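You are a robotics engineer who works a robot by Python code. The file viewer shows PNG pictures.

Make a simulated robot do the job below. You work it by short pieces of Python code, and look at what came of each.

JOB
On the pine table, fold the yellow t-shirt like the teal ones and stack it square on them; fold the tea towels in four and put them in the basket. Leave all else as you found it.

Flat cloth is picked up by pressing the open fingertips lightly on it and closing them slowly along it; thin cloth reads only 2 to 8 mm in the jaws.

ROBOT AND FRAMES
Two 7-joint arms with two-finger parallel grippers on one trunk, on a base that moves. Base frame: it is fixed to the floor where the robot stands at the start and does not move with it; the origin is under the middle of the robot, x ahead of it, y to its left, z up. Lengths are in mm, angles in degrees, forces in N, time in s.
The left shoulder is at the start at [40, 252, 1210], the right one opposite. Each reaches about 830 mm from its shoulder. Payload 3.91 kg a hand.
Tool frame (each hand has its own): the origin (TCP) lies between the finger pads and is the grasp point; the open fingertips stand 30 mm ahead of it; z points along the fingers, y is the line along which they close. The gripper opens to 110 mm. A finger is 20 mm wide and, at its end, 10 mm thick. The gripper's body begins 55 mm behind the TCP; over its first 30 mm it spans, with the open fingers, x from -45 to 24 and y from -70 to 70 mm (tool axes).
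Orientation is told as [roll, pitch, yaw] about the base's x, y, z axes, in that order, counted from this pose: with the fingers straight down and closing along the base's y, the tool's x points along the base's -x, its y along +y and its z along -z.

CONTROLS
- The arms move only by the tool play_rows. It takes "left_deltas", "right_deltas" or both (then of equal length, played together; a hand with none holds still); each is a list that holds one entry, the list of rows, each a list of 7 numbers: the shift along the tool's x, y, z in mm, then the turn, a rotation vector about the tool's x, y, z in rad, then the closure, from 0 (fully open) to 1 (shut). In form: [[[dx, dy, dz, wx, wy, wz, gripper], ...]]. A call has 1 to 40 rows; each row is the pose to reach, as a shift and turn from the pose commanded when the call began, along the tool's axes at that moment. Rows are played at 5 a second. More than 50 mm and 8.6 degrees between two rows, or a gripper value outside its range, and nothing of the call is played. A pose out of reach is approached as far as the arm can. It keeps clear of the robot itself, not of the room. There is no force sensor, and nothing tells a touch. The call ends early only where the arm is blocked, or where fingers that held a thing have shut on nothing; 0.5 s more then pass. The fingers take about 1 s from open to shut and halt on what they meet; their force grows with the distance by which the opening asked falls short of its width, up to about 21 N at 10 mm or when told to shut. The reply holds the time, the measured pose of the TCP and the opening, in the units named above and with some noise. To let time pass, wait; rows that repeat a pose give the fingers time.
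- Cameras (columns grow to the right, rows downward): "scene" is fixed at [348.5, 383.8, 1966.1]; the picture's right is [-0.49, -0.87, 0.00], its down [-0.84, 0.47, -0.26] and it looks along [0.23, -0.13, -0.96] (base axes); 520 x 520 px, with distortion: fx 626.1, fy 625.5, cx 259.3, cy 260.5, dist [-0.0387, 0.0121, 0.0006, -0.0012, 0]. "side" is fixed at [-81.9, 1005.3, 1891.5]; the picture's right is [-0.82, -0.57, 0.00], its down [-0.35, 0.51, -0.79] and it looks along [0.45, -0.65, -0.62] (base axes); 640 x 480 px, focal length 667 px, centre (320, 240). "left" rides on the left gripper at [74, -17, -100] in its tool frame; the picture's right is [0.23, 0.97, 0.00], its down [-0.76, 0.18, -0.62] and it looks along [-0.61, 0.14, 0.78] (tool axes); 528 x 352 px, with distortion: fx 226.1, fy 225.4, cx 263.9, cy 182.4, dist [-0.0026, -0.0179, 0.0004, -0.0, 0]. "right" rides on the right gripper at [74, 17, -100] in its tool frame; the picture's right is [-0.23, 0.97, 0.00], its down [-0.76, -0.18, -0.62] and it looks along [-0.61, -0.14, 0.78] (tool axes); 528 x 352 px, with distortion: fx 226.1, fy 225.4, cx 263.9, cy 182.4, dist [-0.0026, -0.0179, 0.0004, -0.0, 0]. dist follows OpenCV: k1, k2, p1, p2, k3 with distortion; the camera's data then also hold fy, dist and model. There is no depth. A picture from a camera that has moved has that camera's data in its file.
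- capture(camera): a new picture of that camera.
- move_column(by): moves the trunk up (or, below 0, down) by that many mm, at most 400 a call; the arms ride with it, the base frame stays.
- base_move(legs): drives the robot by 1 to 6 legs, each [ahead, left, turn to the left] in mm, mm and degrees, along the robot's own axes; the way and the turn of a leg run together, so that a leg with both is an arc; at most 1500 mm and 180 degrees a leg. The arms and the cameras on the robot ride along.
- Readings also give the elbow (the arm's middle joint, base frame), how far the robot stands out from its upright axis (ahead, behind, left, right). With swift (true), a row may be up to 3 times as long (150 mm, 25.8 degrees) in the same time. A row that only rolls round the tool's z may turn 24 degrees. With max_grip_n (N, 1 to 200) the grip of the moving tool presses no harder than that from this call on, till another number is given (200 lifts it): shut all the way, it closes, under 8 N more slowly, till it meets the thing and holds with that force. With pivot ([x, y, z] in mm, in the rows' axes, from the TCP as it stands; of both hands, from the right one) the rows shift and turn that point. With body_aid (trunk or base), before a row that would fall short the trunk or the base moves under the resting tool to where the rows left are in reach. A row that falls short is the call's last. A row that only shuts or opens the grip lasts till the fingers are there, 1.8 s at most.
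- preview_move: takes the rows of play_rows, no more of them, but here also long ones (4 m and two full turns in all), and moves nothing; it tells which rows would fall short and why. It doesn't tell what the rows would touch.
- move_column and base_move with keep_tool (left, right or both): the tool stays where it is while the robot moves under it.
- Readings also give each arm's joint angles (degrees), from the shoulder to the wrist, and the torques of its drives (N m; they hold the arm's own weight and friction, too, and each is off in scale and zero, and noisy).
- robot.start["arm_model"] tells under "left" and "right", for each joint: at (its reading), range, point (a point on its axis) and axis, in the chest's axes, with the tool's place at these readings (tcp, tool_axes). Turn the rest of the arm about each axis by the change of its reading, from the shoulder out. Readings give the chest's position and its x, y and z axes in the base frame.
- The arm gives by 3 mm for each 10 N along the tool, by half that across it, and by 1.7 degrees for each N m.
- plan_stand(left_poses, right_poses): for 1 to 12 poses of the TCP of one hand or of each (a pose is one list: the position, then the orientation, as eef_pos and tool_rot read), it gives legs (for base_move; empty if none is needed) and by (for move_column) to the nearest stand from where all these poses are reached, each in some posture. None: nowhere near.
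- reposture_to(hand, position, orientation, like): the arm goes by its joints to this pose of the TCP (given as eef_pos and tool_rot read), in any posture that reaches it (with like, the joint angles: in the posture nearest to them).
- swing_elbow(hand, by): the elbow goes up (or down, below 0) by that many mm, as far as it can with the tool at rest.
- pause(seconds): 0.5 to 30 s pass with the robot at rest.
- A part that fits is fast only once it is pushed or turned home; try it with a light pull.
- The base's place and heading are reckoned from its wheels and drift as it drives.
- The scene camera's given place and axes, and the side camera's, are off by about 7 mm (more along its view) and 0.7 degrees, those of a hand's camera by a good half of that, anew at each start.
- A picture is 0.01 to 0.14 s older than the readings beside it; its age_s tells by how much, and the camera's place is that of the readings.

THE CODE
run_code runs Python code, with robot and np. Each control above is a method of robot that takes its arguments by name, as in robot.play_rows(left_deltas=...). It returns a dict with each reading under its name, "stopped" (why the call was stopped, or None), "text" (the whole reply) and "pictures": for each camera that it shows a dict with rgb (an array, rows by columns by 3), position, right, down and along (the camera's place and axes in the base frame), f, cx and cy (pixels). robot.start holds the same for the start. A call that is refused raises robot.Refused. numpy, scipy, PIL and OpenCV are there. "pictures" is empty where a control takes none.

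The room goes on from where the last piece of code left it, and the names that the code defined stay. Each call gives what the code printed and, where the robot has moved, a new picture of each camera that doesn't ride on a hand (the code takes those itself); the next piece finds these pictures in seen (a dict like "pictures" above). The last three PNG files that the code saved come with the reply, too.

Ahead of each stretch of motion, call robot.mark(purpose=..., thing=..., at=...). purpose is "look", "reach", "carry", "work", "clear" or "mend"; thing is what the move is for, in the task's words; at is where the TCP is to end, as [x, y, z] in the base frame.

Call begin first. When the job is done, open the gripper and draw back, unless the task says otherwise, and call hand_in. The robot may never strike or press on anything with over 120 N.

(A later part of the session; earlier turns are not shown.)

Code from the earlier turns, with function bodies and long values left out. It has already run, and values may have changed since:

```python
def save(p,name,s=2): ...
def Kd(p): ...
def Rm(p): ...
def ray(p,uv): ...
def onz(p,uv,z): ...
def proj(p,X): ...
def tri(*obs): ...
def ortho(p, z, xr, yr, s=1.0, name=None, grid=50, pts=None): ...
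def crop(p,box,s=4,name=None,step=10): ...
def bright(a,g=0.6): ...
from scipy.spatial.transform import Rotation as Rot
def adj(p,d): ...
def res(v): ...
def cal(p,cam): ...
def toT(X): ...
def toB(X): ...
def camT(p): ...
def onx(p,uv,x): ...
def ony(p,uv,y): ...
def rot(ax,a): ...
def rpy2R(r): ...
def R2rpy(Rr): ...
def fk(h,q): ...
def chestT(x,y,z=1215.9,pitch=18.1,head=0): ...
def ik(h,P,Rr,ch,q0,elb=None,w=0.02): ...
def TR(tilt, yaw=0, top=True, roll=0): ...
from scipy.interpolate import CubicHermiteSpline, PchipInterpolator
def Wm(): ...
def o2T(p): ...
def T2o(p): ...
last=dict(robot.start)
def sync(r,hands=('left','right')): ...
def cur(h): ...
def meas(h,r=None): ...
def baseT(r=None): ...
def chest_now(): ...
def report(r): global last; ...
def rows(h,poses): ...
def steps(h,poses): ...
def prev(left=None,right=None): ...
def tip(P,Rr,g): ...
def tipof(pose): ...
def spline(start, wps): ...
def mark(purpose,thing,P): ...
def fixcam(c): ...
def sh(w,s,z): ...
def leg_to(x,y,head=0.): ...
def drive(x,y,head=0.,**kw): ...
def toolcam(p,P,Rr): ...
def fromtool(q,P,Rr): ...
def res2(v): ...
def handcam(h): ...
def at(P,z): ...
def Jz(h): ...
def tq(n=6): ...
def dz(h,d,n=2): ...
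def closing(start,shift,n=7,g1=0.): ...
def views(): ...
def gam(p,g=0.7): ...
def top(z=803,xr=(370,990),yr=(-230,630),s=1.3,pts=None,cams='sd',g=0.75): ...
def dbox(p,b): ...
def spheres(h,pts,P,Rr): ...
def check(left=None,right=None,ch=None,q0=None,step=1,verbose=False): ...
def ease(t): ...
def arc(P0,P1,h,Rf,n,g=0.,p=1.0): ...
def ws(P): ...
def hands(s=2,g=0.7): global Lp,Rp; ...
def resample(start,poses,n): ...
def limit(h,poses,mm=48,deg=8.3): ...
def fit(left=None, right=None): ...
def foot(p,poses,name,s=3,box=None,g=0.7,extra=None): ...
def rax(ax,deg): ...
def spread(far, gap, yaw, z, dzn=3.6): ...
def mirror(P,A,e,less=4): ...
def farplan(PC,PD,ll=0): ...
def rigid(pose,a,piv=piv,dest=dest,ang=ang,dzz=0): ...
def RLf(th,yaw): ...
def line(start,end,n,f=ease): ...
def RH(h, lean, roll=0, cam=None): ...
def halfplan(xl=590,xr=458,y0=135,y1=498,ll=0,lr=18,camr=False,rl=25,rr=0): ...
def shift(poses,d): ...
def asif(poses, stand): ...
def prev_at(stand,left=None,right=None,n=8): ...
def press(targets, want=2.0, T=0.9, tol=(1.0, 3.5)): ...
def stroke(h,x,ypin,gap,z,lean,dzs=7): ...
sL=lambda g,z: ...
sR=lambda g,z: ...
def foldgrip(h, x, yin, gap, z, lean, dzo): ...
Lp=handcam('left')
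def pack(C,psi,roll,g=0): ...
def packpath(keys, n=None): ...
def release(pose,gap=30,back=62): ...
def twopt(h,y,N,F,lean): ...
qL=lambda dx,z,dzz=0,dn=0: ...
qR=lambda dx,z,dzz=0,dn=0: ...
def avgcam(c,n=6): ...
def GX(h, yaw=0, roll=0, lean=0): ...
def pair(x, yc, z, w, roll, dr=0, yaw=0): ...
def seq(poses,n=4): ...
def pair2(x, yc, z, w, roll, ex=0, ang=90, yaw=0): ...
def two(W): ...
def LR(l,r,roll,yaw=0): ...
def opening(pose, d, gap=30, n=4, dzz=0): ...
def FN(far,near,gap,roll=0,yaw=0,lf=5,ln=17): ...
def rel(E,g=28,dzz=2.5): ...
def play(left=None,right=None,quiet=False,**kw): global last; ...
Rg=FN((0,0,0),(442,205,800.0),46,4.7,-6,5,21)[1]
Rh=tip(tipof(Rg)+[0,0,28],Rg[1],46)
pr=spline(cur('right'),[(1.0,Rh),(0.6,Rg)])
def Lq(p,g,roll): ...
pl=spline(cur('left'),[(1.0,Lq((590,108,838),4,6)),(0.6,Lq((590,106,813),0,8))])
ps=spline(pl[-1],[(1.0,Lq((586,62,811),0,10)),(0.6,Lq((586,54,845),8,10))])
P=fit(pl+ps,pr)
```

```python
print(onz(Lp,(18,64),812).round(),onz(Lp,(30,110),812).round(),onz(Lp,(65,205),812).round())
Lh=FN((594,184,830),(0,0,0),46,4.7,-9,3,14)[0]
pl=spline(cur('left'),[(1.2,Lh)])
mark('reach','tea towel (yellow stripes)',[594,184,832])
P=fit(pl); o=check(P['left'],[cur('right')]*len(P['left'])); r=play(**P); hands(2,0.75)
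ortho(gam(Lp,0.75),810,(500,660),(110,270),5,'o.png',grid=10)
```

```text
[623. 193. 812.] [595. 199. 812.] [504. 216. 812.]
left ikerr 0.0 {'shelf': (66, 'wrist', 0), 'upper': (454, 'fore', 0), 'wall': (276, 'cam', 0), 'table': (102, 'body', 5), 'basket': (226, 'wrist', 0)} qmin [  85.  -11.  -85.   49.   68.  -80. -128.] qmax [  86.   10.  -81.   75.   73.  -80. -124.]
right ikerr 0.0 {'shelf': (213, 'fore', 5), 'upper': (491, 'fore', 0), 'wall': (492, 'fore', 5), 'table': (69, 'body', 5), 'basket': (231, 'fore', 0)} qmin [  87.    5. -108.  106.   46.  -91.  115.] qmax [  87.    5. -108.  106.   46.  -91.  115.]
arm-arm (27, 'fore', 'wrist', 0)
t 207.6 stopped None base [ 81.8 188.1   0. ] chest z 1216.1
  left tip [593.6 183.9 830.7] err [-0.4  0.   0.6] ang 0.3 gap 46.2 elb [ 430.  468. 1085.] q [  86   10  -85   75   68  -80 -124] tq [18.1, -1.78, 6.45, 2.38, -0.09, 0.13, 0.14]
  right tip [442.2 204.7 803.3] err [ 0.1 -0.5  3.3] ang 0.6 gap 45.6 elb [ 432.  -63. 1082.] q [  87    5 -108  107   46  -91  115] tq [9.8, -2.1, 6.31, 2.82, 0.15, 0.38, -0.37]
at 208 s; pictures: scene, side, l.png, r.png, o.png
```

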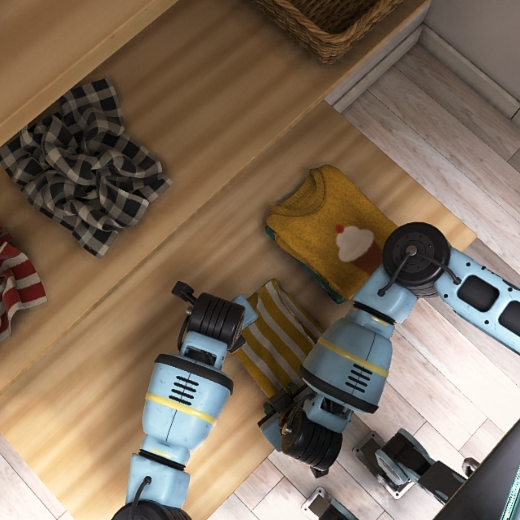

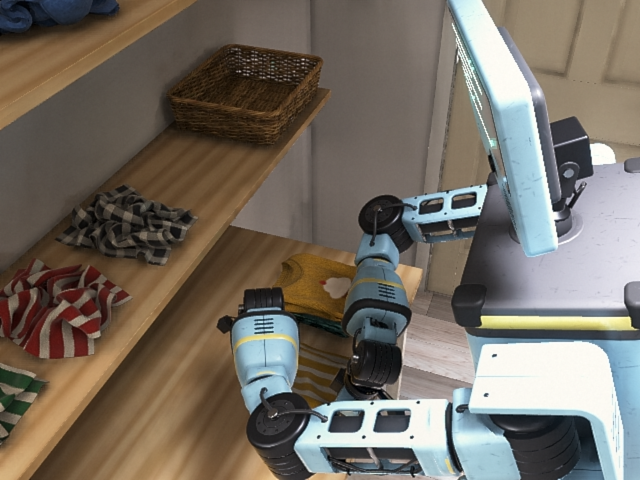

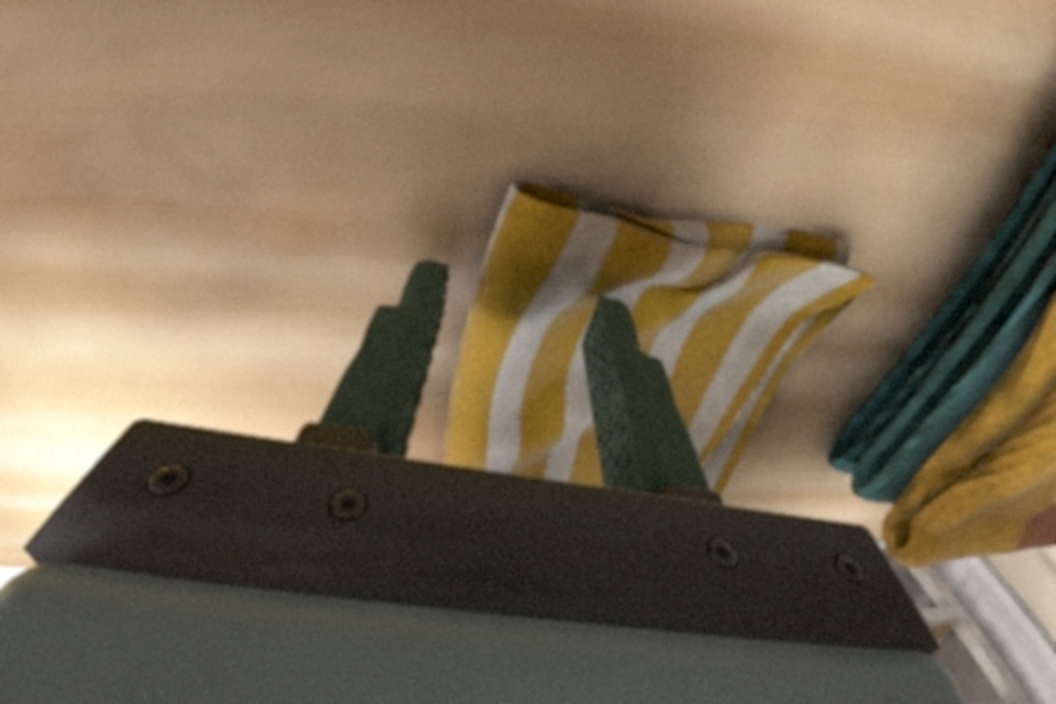

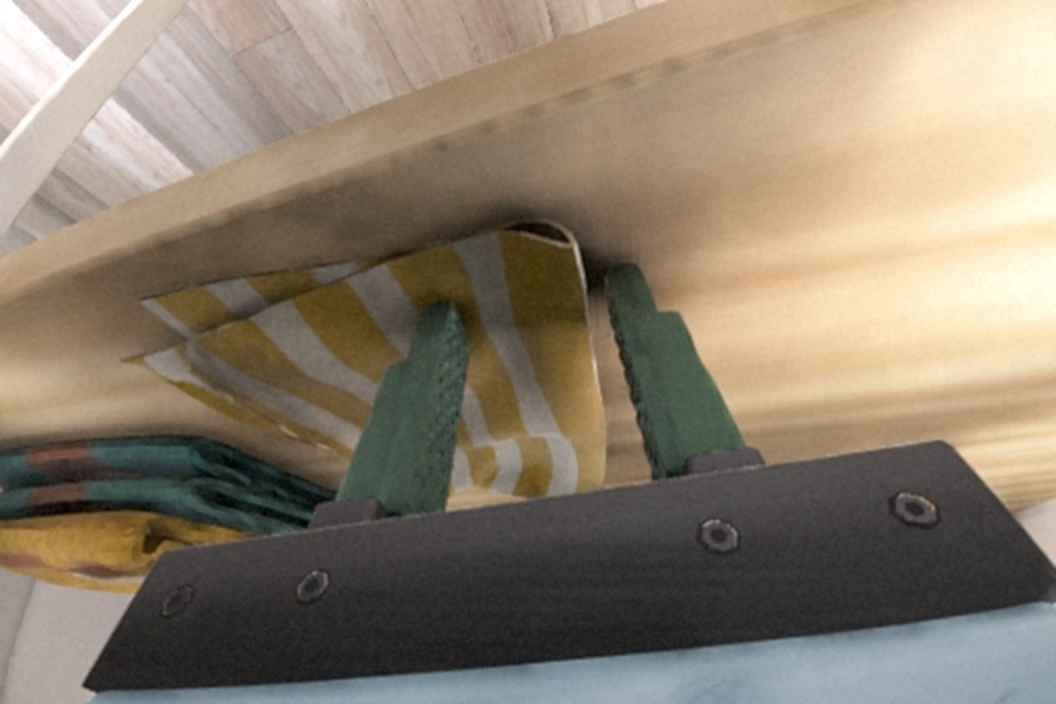

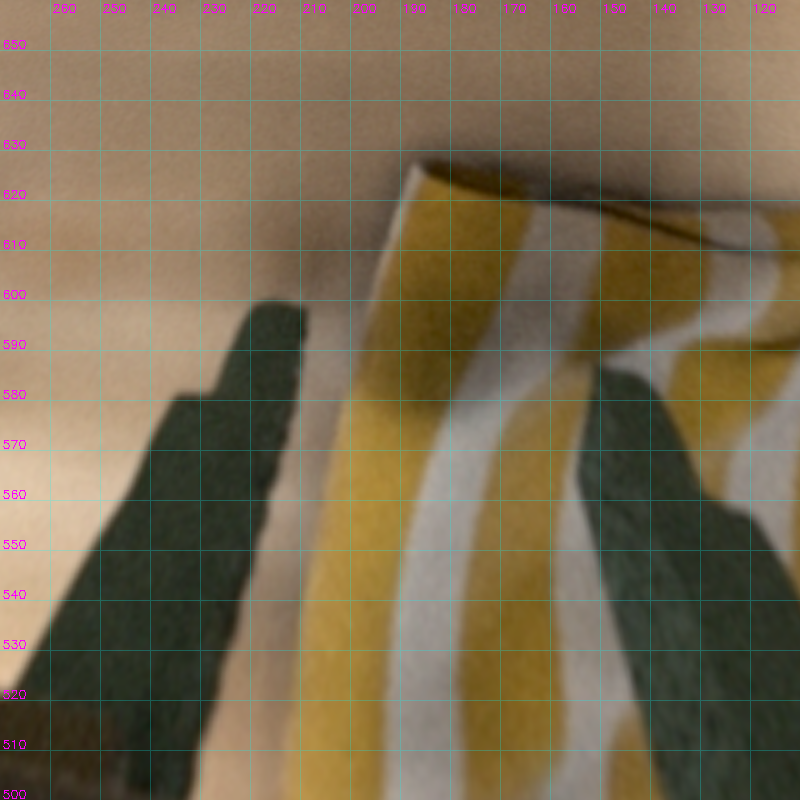

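```python
Lg=FN((594,180,799.3),(0,0,0),46,4.7,-9,3,14)[0]
r=play(left=spline(cur('left'),[(0.8,Lg)]))
e=(meas('left')[0]-cur('left')[0])[2]
if 1<e<4.5:
    cl=closing(cur('left'),rot('z',-9)@np.array([0,-19,0.8]),7); cr=closing(cur('right'),rot('z',-6)@np.array([0,-19,1.2]),7)
    r=play(left=cl+[cl[-1]],right=cr+[cr[-1]])
hands(2,0.75)
```

```text
t 208.8 stopped None base [ 81.8 188.1   0. ] chest z 1216.2
  left tip [593.4 179.9 801.6] err [-0.6 -0.1  2.3] ang 0.2 gap 46.2 elb [ 425.  458. 1072.] q [  83    8  -86   71   67  -77 -125] tq [16.39, -0.81, 5.3, 2.36, -0.2, 0.33, 0.0]
  right tip [442.3 204.7 803.3] err [ 0.1 -0.5  3.3] ang 0.6 gap 45.6 elb [ 432.  -63. 1082.] q [  87    5 -108  107   46  -91  115] tq [9.55, -2.29, 6.28, 3.01, 0.16, 0.38, -0.32]
t 211.0 stopped None base [ 81.8 188.1   0. ] chest z 1216.9
  left tip [590.9 162.4 803.9] err [-0.3  1.2  3.7] ang 0.3 gap 8.5 elb [ 425.  443. 1073.] q [  83    6  -86   69   66  -77 -125] tq [15.19, -2.45, 4.14, 1.93, -0.17, 0.52, 0.12]
  right tip [441.2 187.5 804.1] err [0.9 1.4 2.8] ang 0.7 gap 4.4 elb [ 432.  -79. 1087.] q [  88    8 -109  110   46  -91  116] tq [9.63, -1.24, 5.61, 3.79, 0.84, -0.13, -0.31]
at 211 s; pictures: scene, side, l.png, r.png
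```

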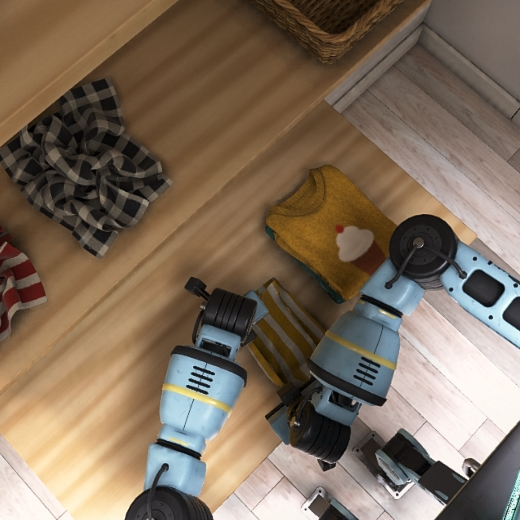

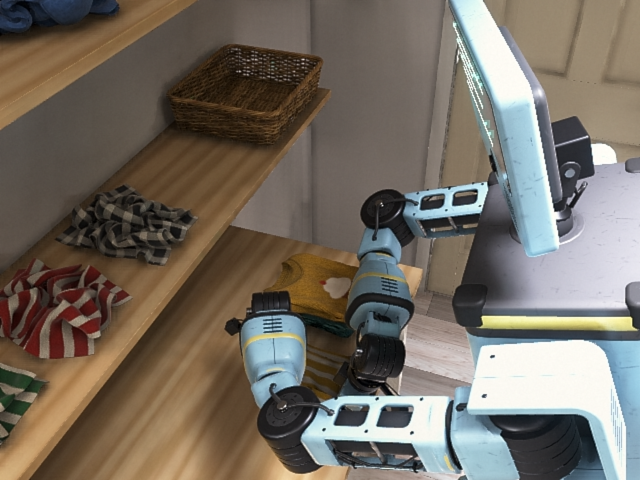

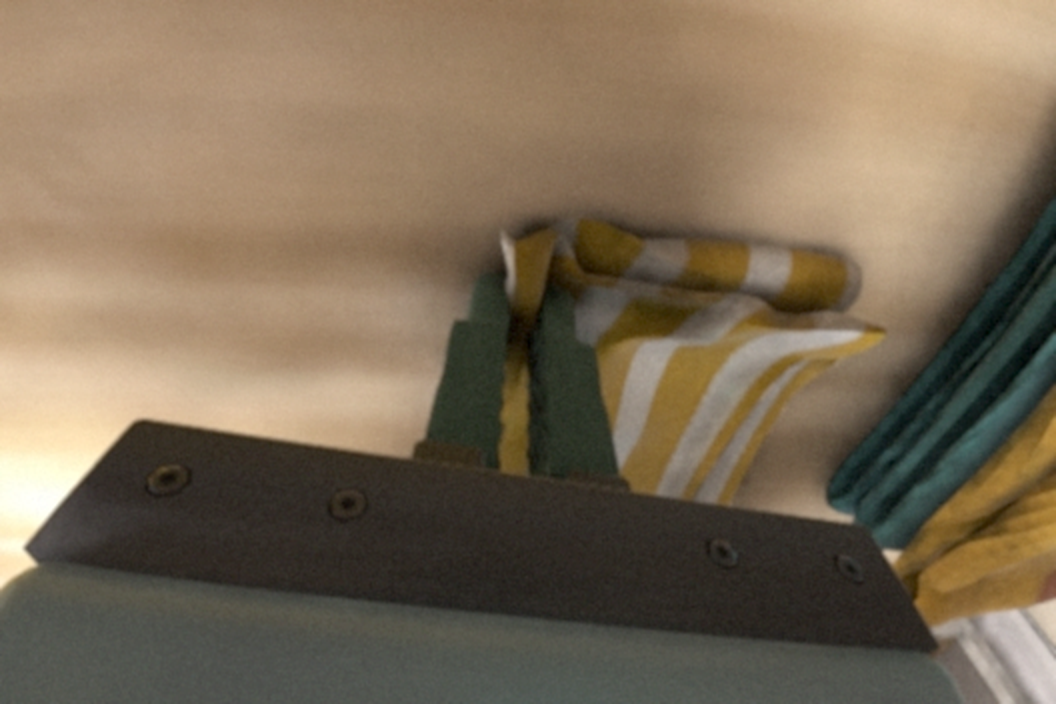

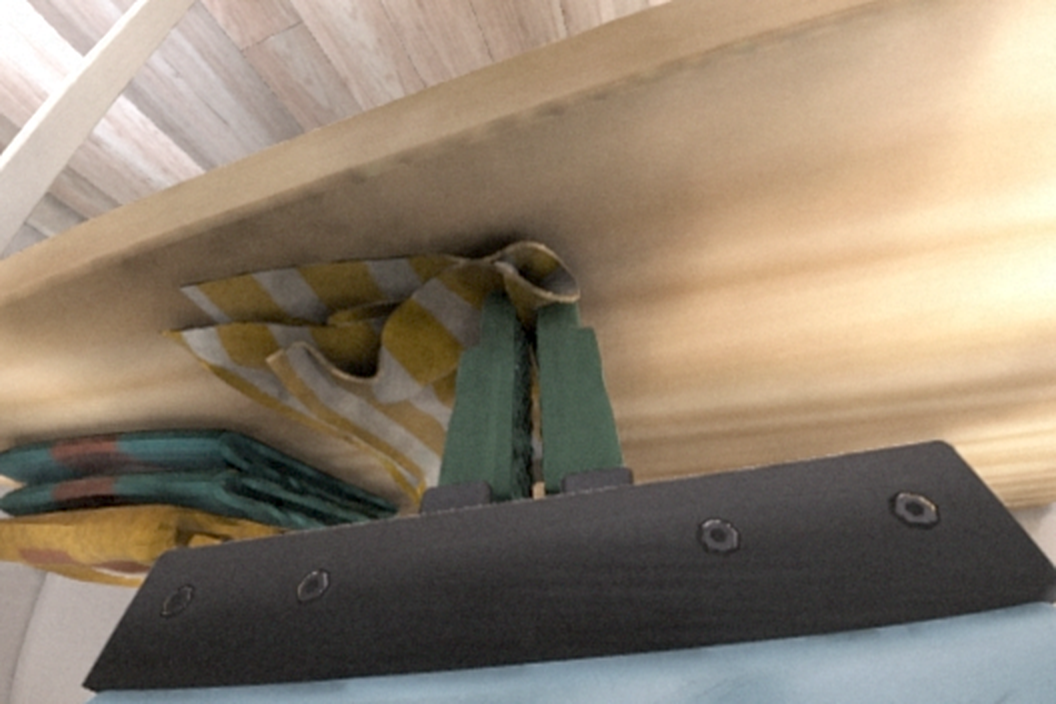

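```python
def carry(c,psi,w,roll,ll,lr,dy=(0,0),g=0):
    # c: middle of the tips; psi: direction right->left tip (90 = side by side); ll, lr: outward lean
    e=np.array([np.cos(np.radians(psi)),np.sin(np.radians(psi)),0]); c=np.array(c,float)
    return tip(c+e*w/2,GX('left',psi-90+dy[0],roll,ll),g),tip(c-e*w/2,GX('right',psi-90+dy[1],roll,lr),g)
def ang(a,b): return np.degrees(Rot.from_matrix(a[1]@b[1].T).magnitude())
tl,tr=tipof(cur('left')),tipof(cur('right')); d=tl-tr; w0=np.hypot(*d[:2]); psi0=np.degrees(np.arctan2(d[1],d[0])); c0=(tl+tr)/2; print(w0,psi0,c0)
K=carry(c0,psi0,w0,4.7,-3,21); print(ang(K[0],cur('left')),ang(K[1],cur('right')))
def dense(keys,n=3):
    # keys: (seconds, args); interpolate the arguments so that the two tips keep their spacing
    ts=np.cumsum([k[0] for k in keys]); A=np.array([np.hstack(k[1]) for k in keys],float)
    d=PchipInterpolator(ts,A).derivative()(ts); d[0]=0; d[-1]=0; f=CubicHermiteSpline(ts,A,d)
    N=int(round((ts[-1]-ts[0])*5)); out=[carry(a[:3],*a[3:8],dy=a[8:10]) for a in f(np.linspace(ts[0],ts[-1],N+1)[1:])]
    return fit([o[0] for o in out],[o[1] for o in out])
keys=[(0,(at(c0,803),psi0,w0,4.7,-3,21,0.5,3.5)),(1.2,((510,160,945),psi0+8,w0,8,-3,20,0,2)),(1.6,((490,180,1150),55,w0,12,-1,15,0,0)),(1.4,((490,188,1340),90,w0,15,1,10,0,0))]
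P=dense(keys); o=check(**P); prev(**P)
bk=[(0,((623,-312,1340),90,w0,15,1,10,0,0)),(1.4,((730,-312,1372),90,w0,58,1,10,0,0)),(1.0,((850,-312,1365),90,w0,68,1,10,0,0)),(1.2,((905,-312,1275),90,w0,45,1,10,0,0)),(1.6,((820,-312,1168),90,w0,10,1,10,0,0))]
B=[carry(k[1][0],*k[1][1:6]) for k in bk]
for bx in (190,215):
    o2=check(seq([b[0] for b in B],5),seq([b[1] for b in B],5),ch=chestT(bx,-312),q0={'left':o['qleft'],'right':o['qright']})
    print(prev_at((bx,-312,0),seq([b[0] for b in B],5),seq([b[1] for b in B],5),n=10))
```

```text
153.04799421303863 -9.351983230362896 [515.52085218 173.66900276 800.65      ]
0.3519832303629018 3.351983230362882
left ikerr 0.0 {'shelf': (18, 'cam', 7), 'upper': (182, 'body', 21), 'wall': (285, 'cam', 0), 'table': (82, 'body', 0), 'basket': (279, 'body', 6)} qmin [  84.    5.  -85.   69.   67. -115. -124.] qmax [140.  21. -59. 104. 109. -78. -12.]
right ikerr 0.0 {'shelf': (189, 'fore', 6), 'upper': (182, 'body', 21), 'wall': (440, 'body', 21), 'table': (78, 'body', 0), 'basket': (191, 'fore', 7)} qmin [  88.    8. -109.   94.   47. -115.  -10.] qmax [132.  29. -58. 133. 105. -91. 115.]
arm-arm (62, 'fore', 'wrist', 0)
left rows 22 max step [35.4  8.2]
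right rows 22 max step [35.3  7.9]
every row is in reach
left ikerr 0.0 {'shelf': (81, 'body', 20), 'upper': (60, 'body', 6), 'wall': (89, 'body', 15), 'table': (378, 'upper', 20), 'basket': (-10, 'body', 20)} qmin [ 121.    7.  -84.   50.   51. -115.  -47.] qmax [141.  25. -70. 101. 106. -77. -17.]
right ikerr 0.0 {'shelf': (80, 'body', 20), 'upper': (60, 'body', 6), 'wall': (88, 'body', 15), 'table': (446, 'body', 20), 'basket': (-11, 'body', 20)} qmin [ 116.   11.  -72.   55.   50. -114.  -48.] qmax [133.  28. -59. 104. 103. -74. -15.]
arm-arm (79, 'body', 'body', 0)
every row is in reach
left ikerr 0.0 {'shelf': (81, 'body', 20), 'upper': (60, 'body', 6), 'wall': (89, 'body', 15), 'table': (372, 'upper', 0), 'basket': (-10, 'body', 20)} qmin [ 122.   12.  -84.   61.   52. -115.  -40.] qmax [142.  26. -69. 105. 109. -80. -12.]
right ikerr 0.0 {'shelf': (80, 'body', 20), 'upper': (60, 'body', 6), 'wall': (88, 'body', 15), 'table': (446, 'body', 20), 'basket': (-11, 'body', 20)} qmin [ 115.   15.  -71.   65.   50. -115.  -43.] qmax [133.  28. -58. 108. 105. -77. -10.]
arm-arm (79, 'body', 'body', 0)
every row is in reach
at 211 s; pictures: scene, side
```

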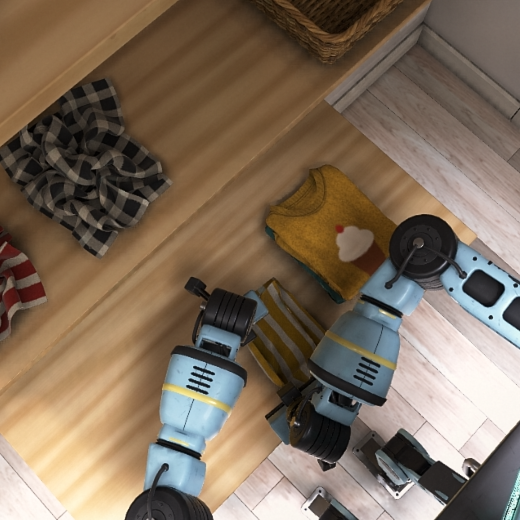

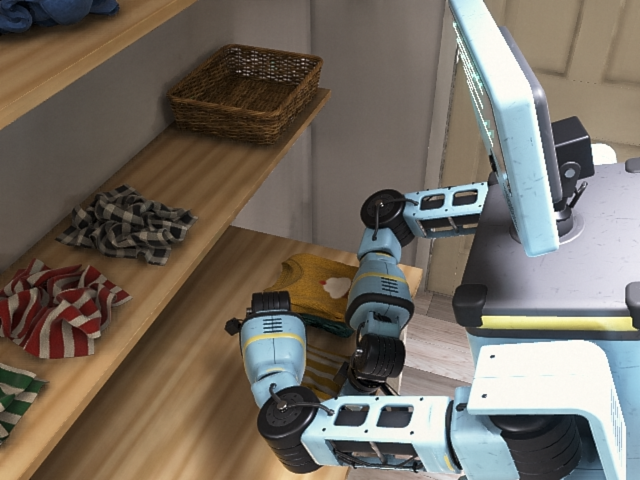

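```python
keys=[(0,(at(c0,803),psi0,w0,4.7,-3,21,0.5,3.5)),(1.3,((498,160,940),psi0+14,w0,8,-3,20,0,2)),(1.5,((478,180,1140),58,w0,12,-1,15,0,0)),(1.4,((495,188,1325),90,w0,18,1,10,0,0))]
P=dense(keys); o=check(**P)
rr=robot.preview_move(**{h+'_deltas':rows(h,P[h]) for h in P})['text']; print(rr)
if 'every row' in rr:
    mark('carry','tea towel (yellow stripes)',[486,188,1353]); r=play(**P); hands(2,0.75)
```

```text
left ikerr 0.0 {'shelf': (39, 'cam', 7), 'upper': (190, 'body', 21), 'wall': (285, 'cam', 0), 'table': (80, 'body', 0), 'basket': (291, 'body', 6)} qmin [  83.    5.  -86.   69.   67. -115. -124.] qmax [137.  21. -59. 108. 104. -78. -10.]
right ikerr 0.0 {'shelf': (190, 'fore', 6), 'upper': (190, 'body', 21), 'wall': (442, 'body', 21), 'table': (77, 'body', 0), 'basket': (192, 'fore', 7)} qmin [  88.    8. -109.   98.   47. -110.  -10.] qmax [132.  31. -61. 137. 104. -91. 115.]
arm-arm (62, 'fore', 'wrist', 0)
every row is in reach
t 215.8 stopped None base [ 81.8 188.1   0. ] chest z 1216.4
  left tip [ 494.9  263.1 1324.6] err [-0.1 -1.2 -0.4] ang 0.4 gap 4.1 elb [ 365.  546. 1414.] q [ 147   23  -80   95  112 -104  -14] tq [13.58, 2.92, 4.22, -4.04, -0.76, -1.29, 0.19]
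  right tip [ 492.2  111.  1325.2] err [-2.8 -0.9  0.1] ang 0.9 gap 3.7 elb [ 375. -197. 1385.] q [ 141   29  -72   99  111 -101  -13] tq [11.95, 3.2, 7.11, -2.86, -0.66, -1.38, -0.37]
at 217 s; pictures: scene, side, l.png, r.png
```

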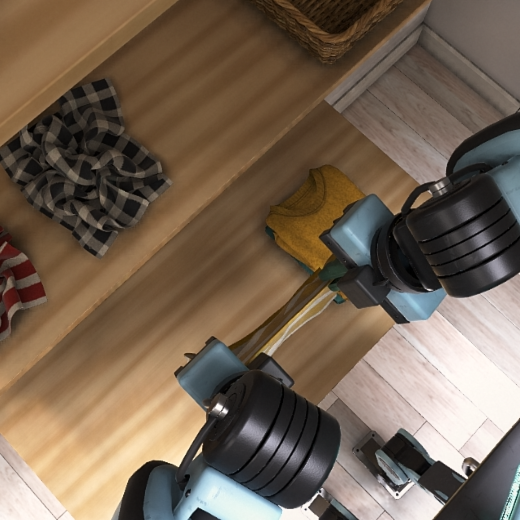

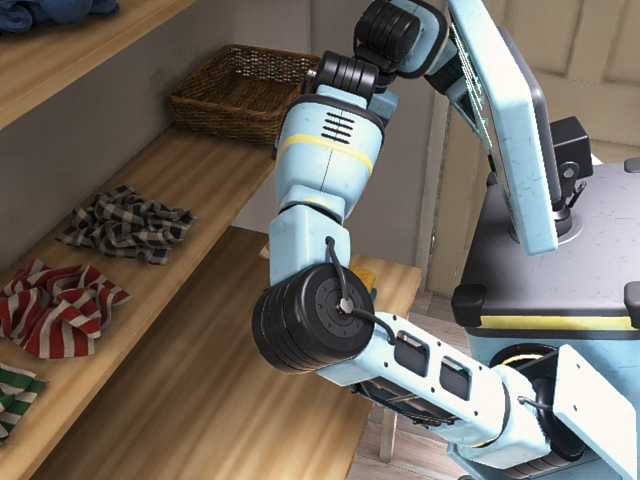

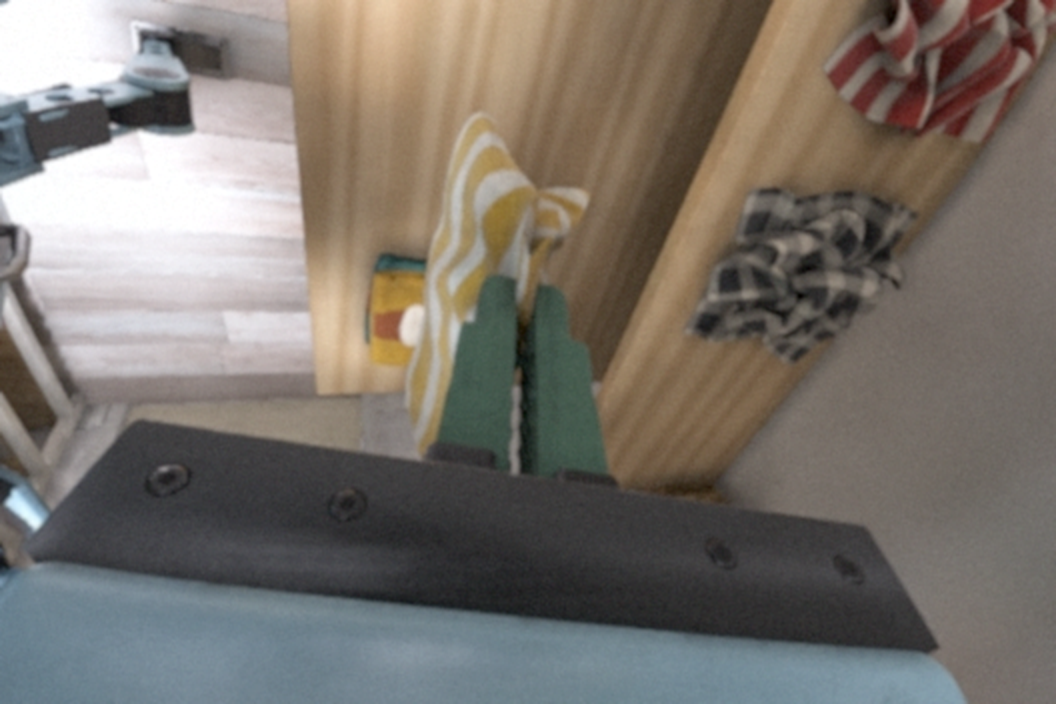

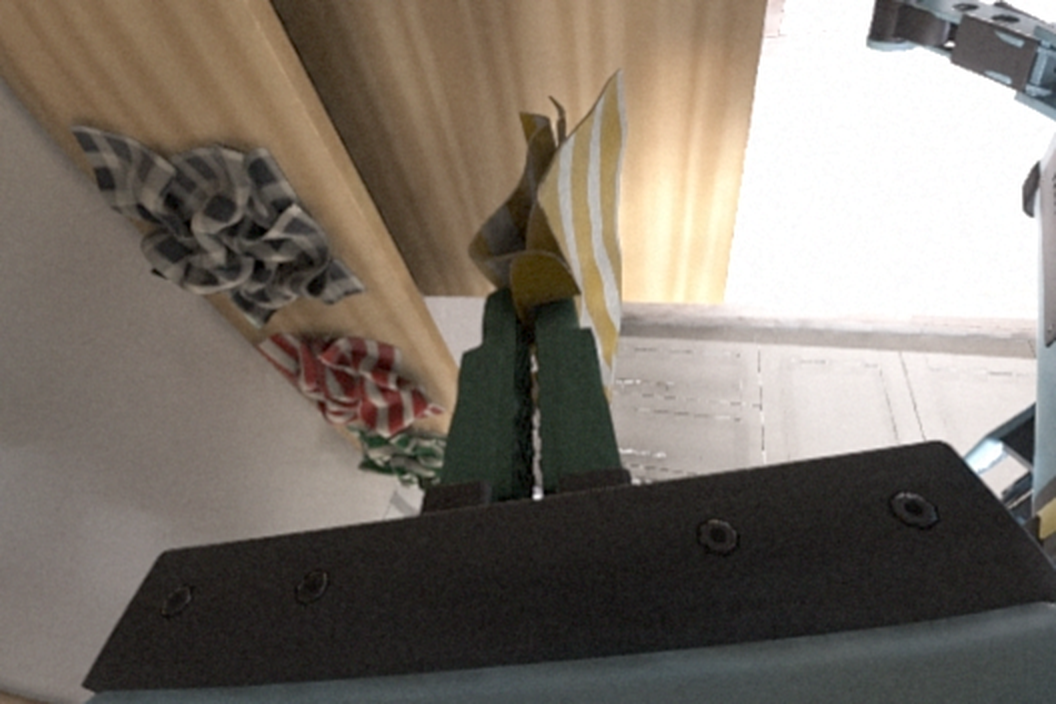

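```python
mark('carry','tea towel (yellow stripes)',[610,-312,1353])
r=drive(205,-312,0); hands(2,0.7)
```

```text
leg [ 123.1 -500.2   -0. ]
t 224.1 stopped stopped in leg 1: the robot was blocked (the scanner: something stands in the base's way); the commanded pose is now the measured one base [ 160.  -110.7    0.8] chest z 1216.3
  left tip [ 568.8  -34.3 1324.7] err [0. 0. 0.] ang 0.0 gap 4.1 elb [ 435.  248. 1414.] q [ 147   23  -80   95  112 -104  -14] tq [13.37, 1.29, 5.03, -3.85, -0.44, -0.29, 0.13]
  right tip [ 566.  -184.  1325.6] err [0. 0. 0.] ang 0.0 gap 3.7 elb [ 453. -495. 1384.] q [ 141   29  -72  100  111 -101  -13] tq [11.94, 0.34, 7.29, -3.13, -0.42, -0.3, -0.28]
at 225 s; pictures: scene, side, l.png, r.png
```

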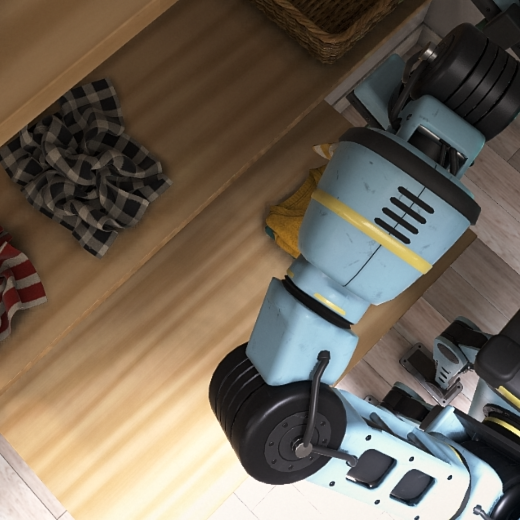

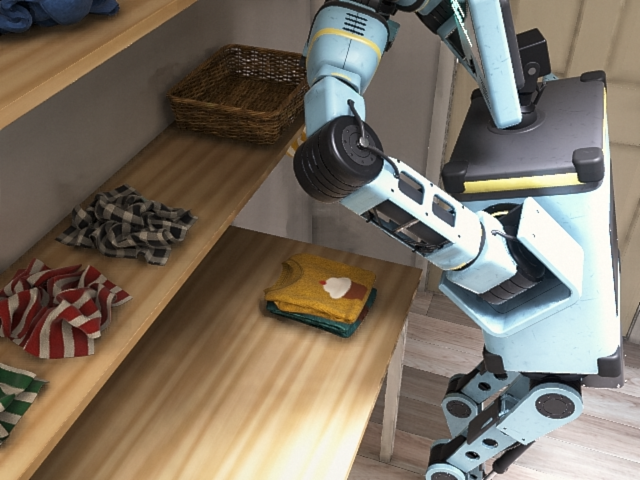

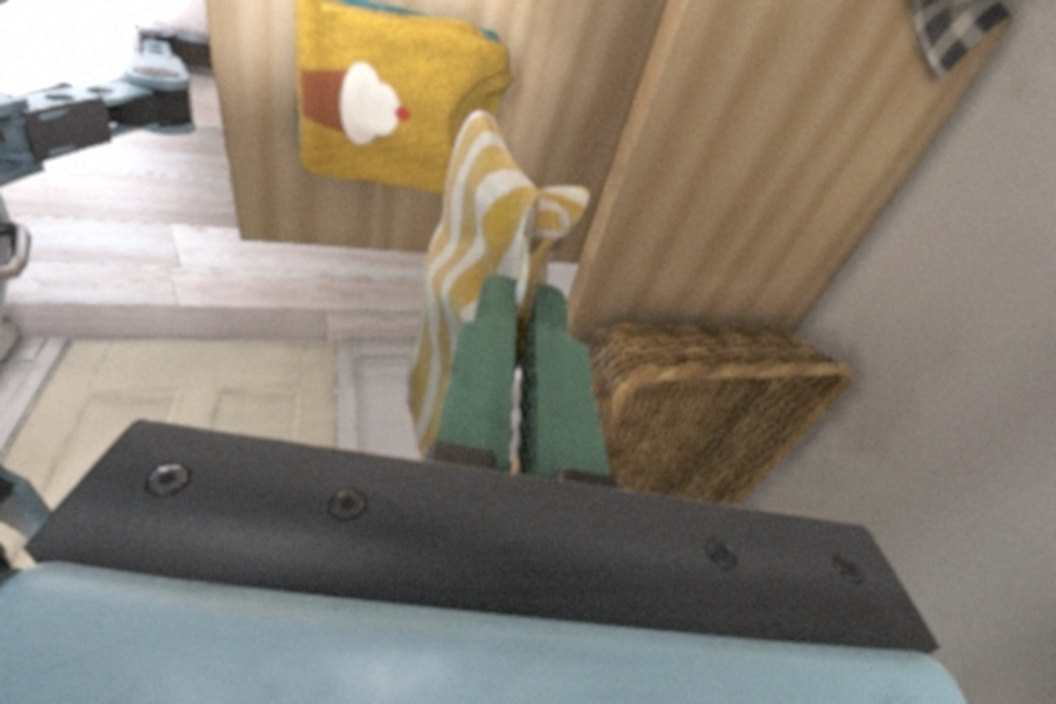

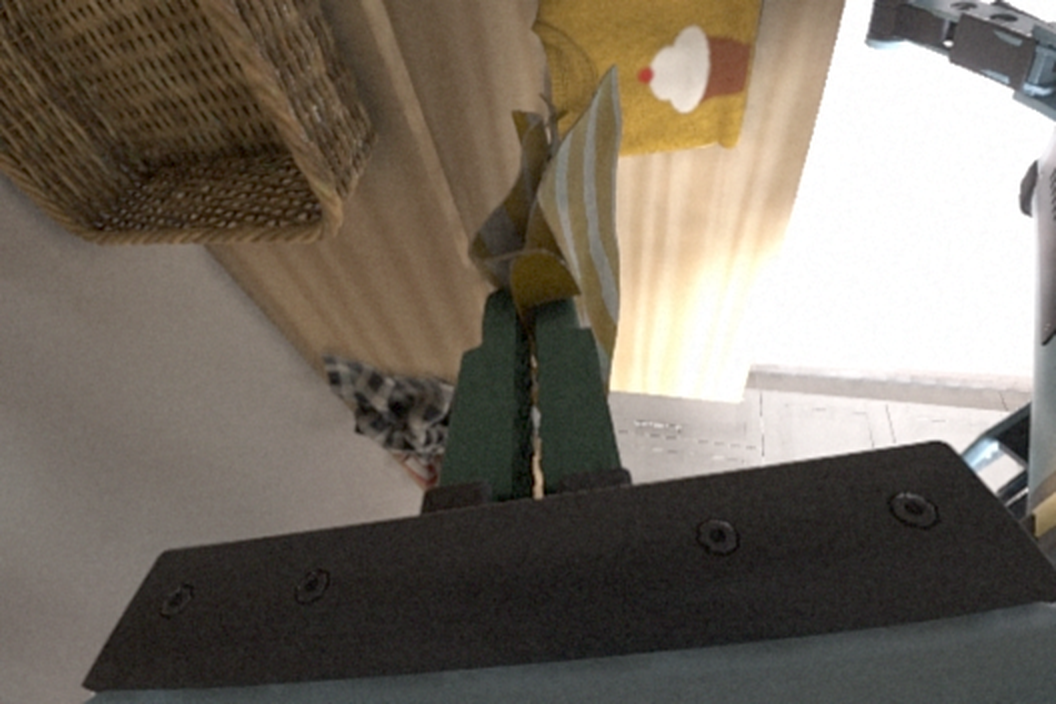

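```python
print(last['text'])
print({k:v for k,v in robot.start.items() if k not in('pictures','arm_model','text')})
print(robot.start['text'][:1500])
D=avgcam('side'); S=avgcam('scene')
crop(gam(D,0.8),(340,230,640,480),4,'d.png')
ortho(gam(Lp,0.8),0,(-400,1000),(-1200,400),0.7,'o.png',grid=100)
ortho(gam(S,0.8),0,(-100,700),(-700,400),1,'s.png',grid=100)
```

```text
time_s: 224.1
left_eef_pos: [545.1, 116.1, 1353.2]
left_tool_rot: [18.0, -1.4, -74.3]
left_finger_gap: 4.1
left_joint angles: [146.9, 23.2, -79.8, 94.8, 111.9, -104.4, -13.9]
left_joint torques: [13.37, 1.29, 5.03, -3.85, -0.44, -0.29, 0.13]
left_elbow: [349.1, 353.0, 1414.1]
right_eef_pos: [585.2, -35.1, 1353.6]
right_tool_rot: [-18.5, -10.4, 110.5]
right_finger_gap: 3.7
right_joint angles: [140.9, 28.7, -71.8, 99.6, 110.9, -101.2, -13.1]
right_joint torques: [11.94, 0.34, 7.29, -3.13, -0.42, -0.3, -0.28]
right_elbow: [567.9, -357.0, 1383.8]
trunk travel left (down, up): [-466.0, 49.0]
robot x, y, heading: [181.7, -66.8, 16.6]
stands out: [440.0, 280.0, 420.0, 460.0]
chest position: [198.7, -63.2, 1216.3]
chest axes: [[0.9118, 0.2707, -0.3087], [-0.2846, 0.9586, 0.0], [0.296, 0.0878, 0.9512]]
stopped in leg 1: the robot was blocked (the scanner: something stands in the base's way); the commanded pose is now the measured one
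{'stopped': None, 'time_s': 0.0, 'left_eef_pos': [332.6, 282.0, 1311.4], 'left_tool_rot': [0.0, -0.1, 0.3], 'left_finger_gap': 110.2, 'left_joint angles': [2.7, 129.8, 51.5, 110.6, -42.8, 99.7, -131.1], 'left_joint torques': [8.28, 7.19, 4.55, -4.67, -0.01, 0.04, 0.1], 'left_elbow': [119.1, 493.0, 1427.0], 'right_eef_pos': [302.0, 5.9, 1367.3], 'right_tool_rot': [0.0, -0.2, -0.5], 'right_finger_gap': 110.2, 'right_joint angles': [152.6, 10.1, -78.9, 87.0, 134.8, -107.0, 89.0], 'right_joint torques': [10.59, 3.84, 6.81, -3.71, 0.04, -0.17, -0.28], 'right_elbow': [273.1, -281.0, 1446.9], 'trunk travel left (down, up)': [-465.0, 49.0], 'robot x, y, heading': [1.3, -3.1, 0.1], 'stands out': [380.0, 280.0, 570.0, 350.0], 'chest position': [20.6, 0.2, 1215.9], 'chest axes': [[0.9506, 0.0, -0.3104], [0.0, 1.0, 0.0], [0.3104, 0.0, 0.9506]]}
time_s: 0.0
left_eef_pos: [332.6, 282.0, 1311.4]
left_tool_rot: [0.0, -0.1, 0.3]
left_finger_gap: 110.2
left_joint angles: [2.7, 129.8, 51.5, 110.6, -42.8, 99.7, -131.1]
left_joint torques: [8.28, 7.19, 4.55, -4.67, -0.01, 0.04, 0.1]
left_elbow: [119.1, 493.0, 1427.0]
right_eef_pos: [302.0, 5.9, 1367.3]
right_tool_rot: [0.0, -0.2, -0.5]
right_finger_gap: 110.2
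right_joint angles: [152.6, 10.1, -78.9, 87.0, 134.8, -107.0, 89.0]
right_joint torques: [10.59, 3.84, 6.81, -3.71, 0.04, -0.17, -0.28]
right_elbow: [273.1, -281.0, 1446.9]
trunk travel left (down, up): [-465.0, 49.0]
robot x, y, heading: [1.3, -3.1, 0.1]
stands out: [380.0, 280.0, 570.0, 350.0]
chest position: [20.6, 0.2, 1215.9]
chest axes: [[0.9506, 0.0, -0.3104], [0.0, 1.0, 0.0], [0.3104, 0.0, 0.9506]]
at 225 s; pictures: d.png, o.png, s.png
```

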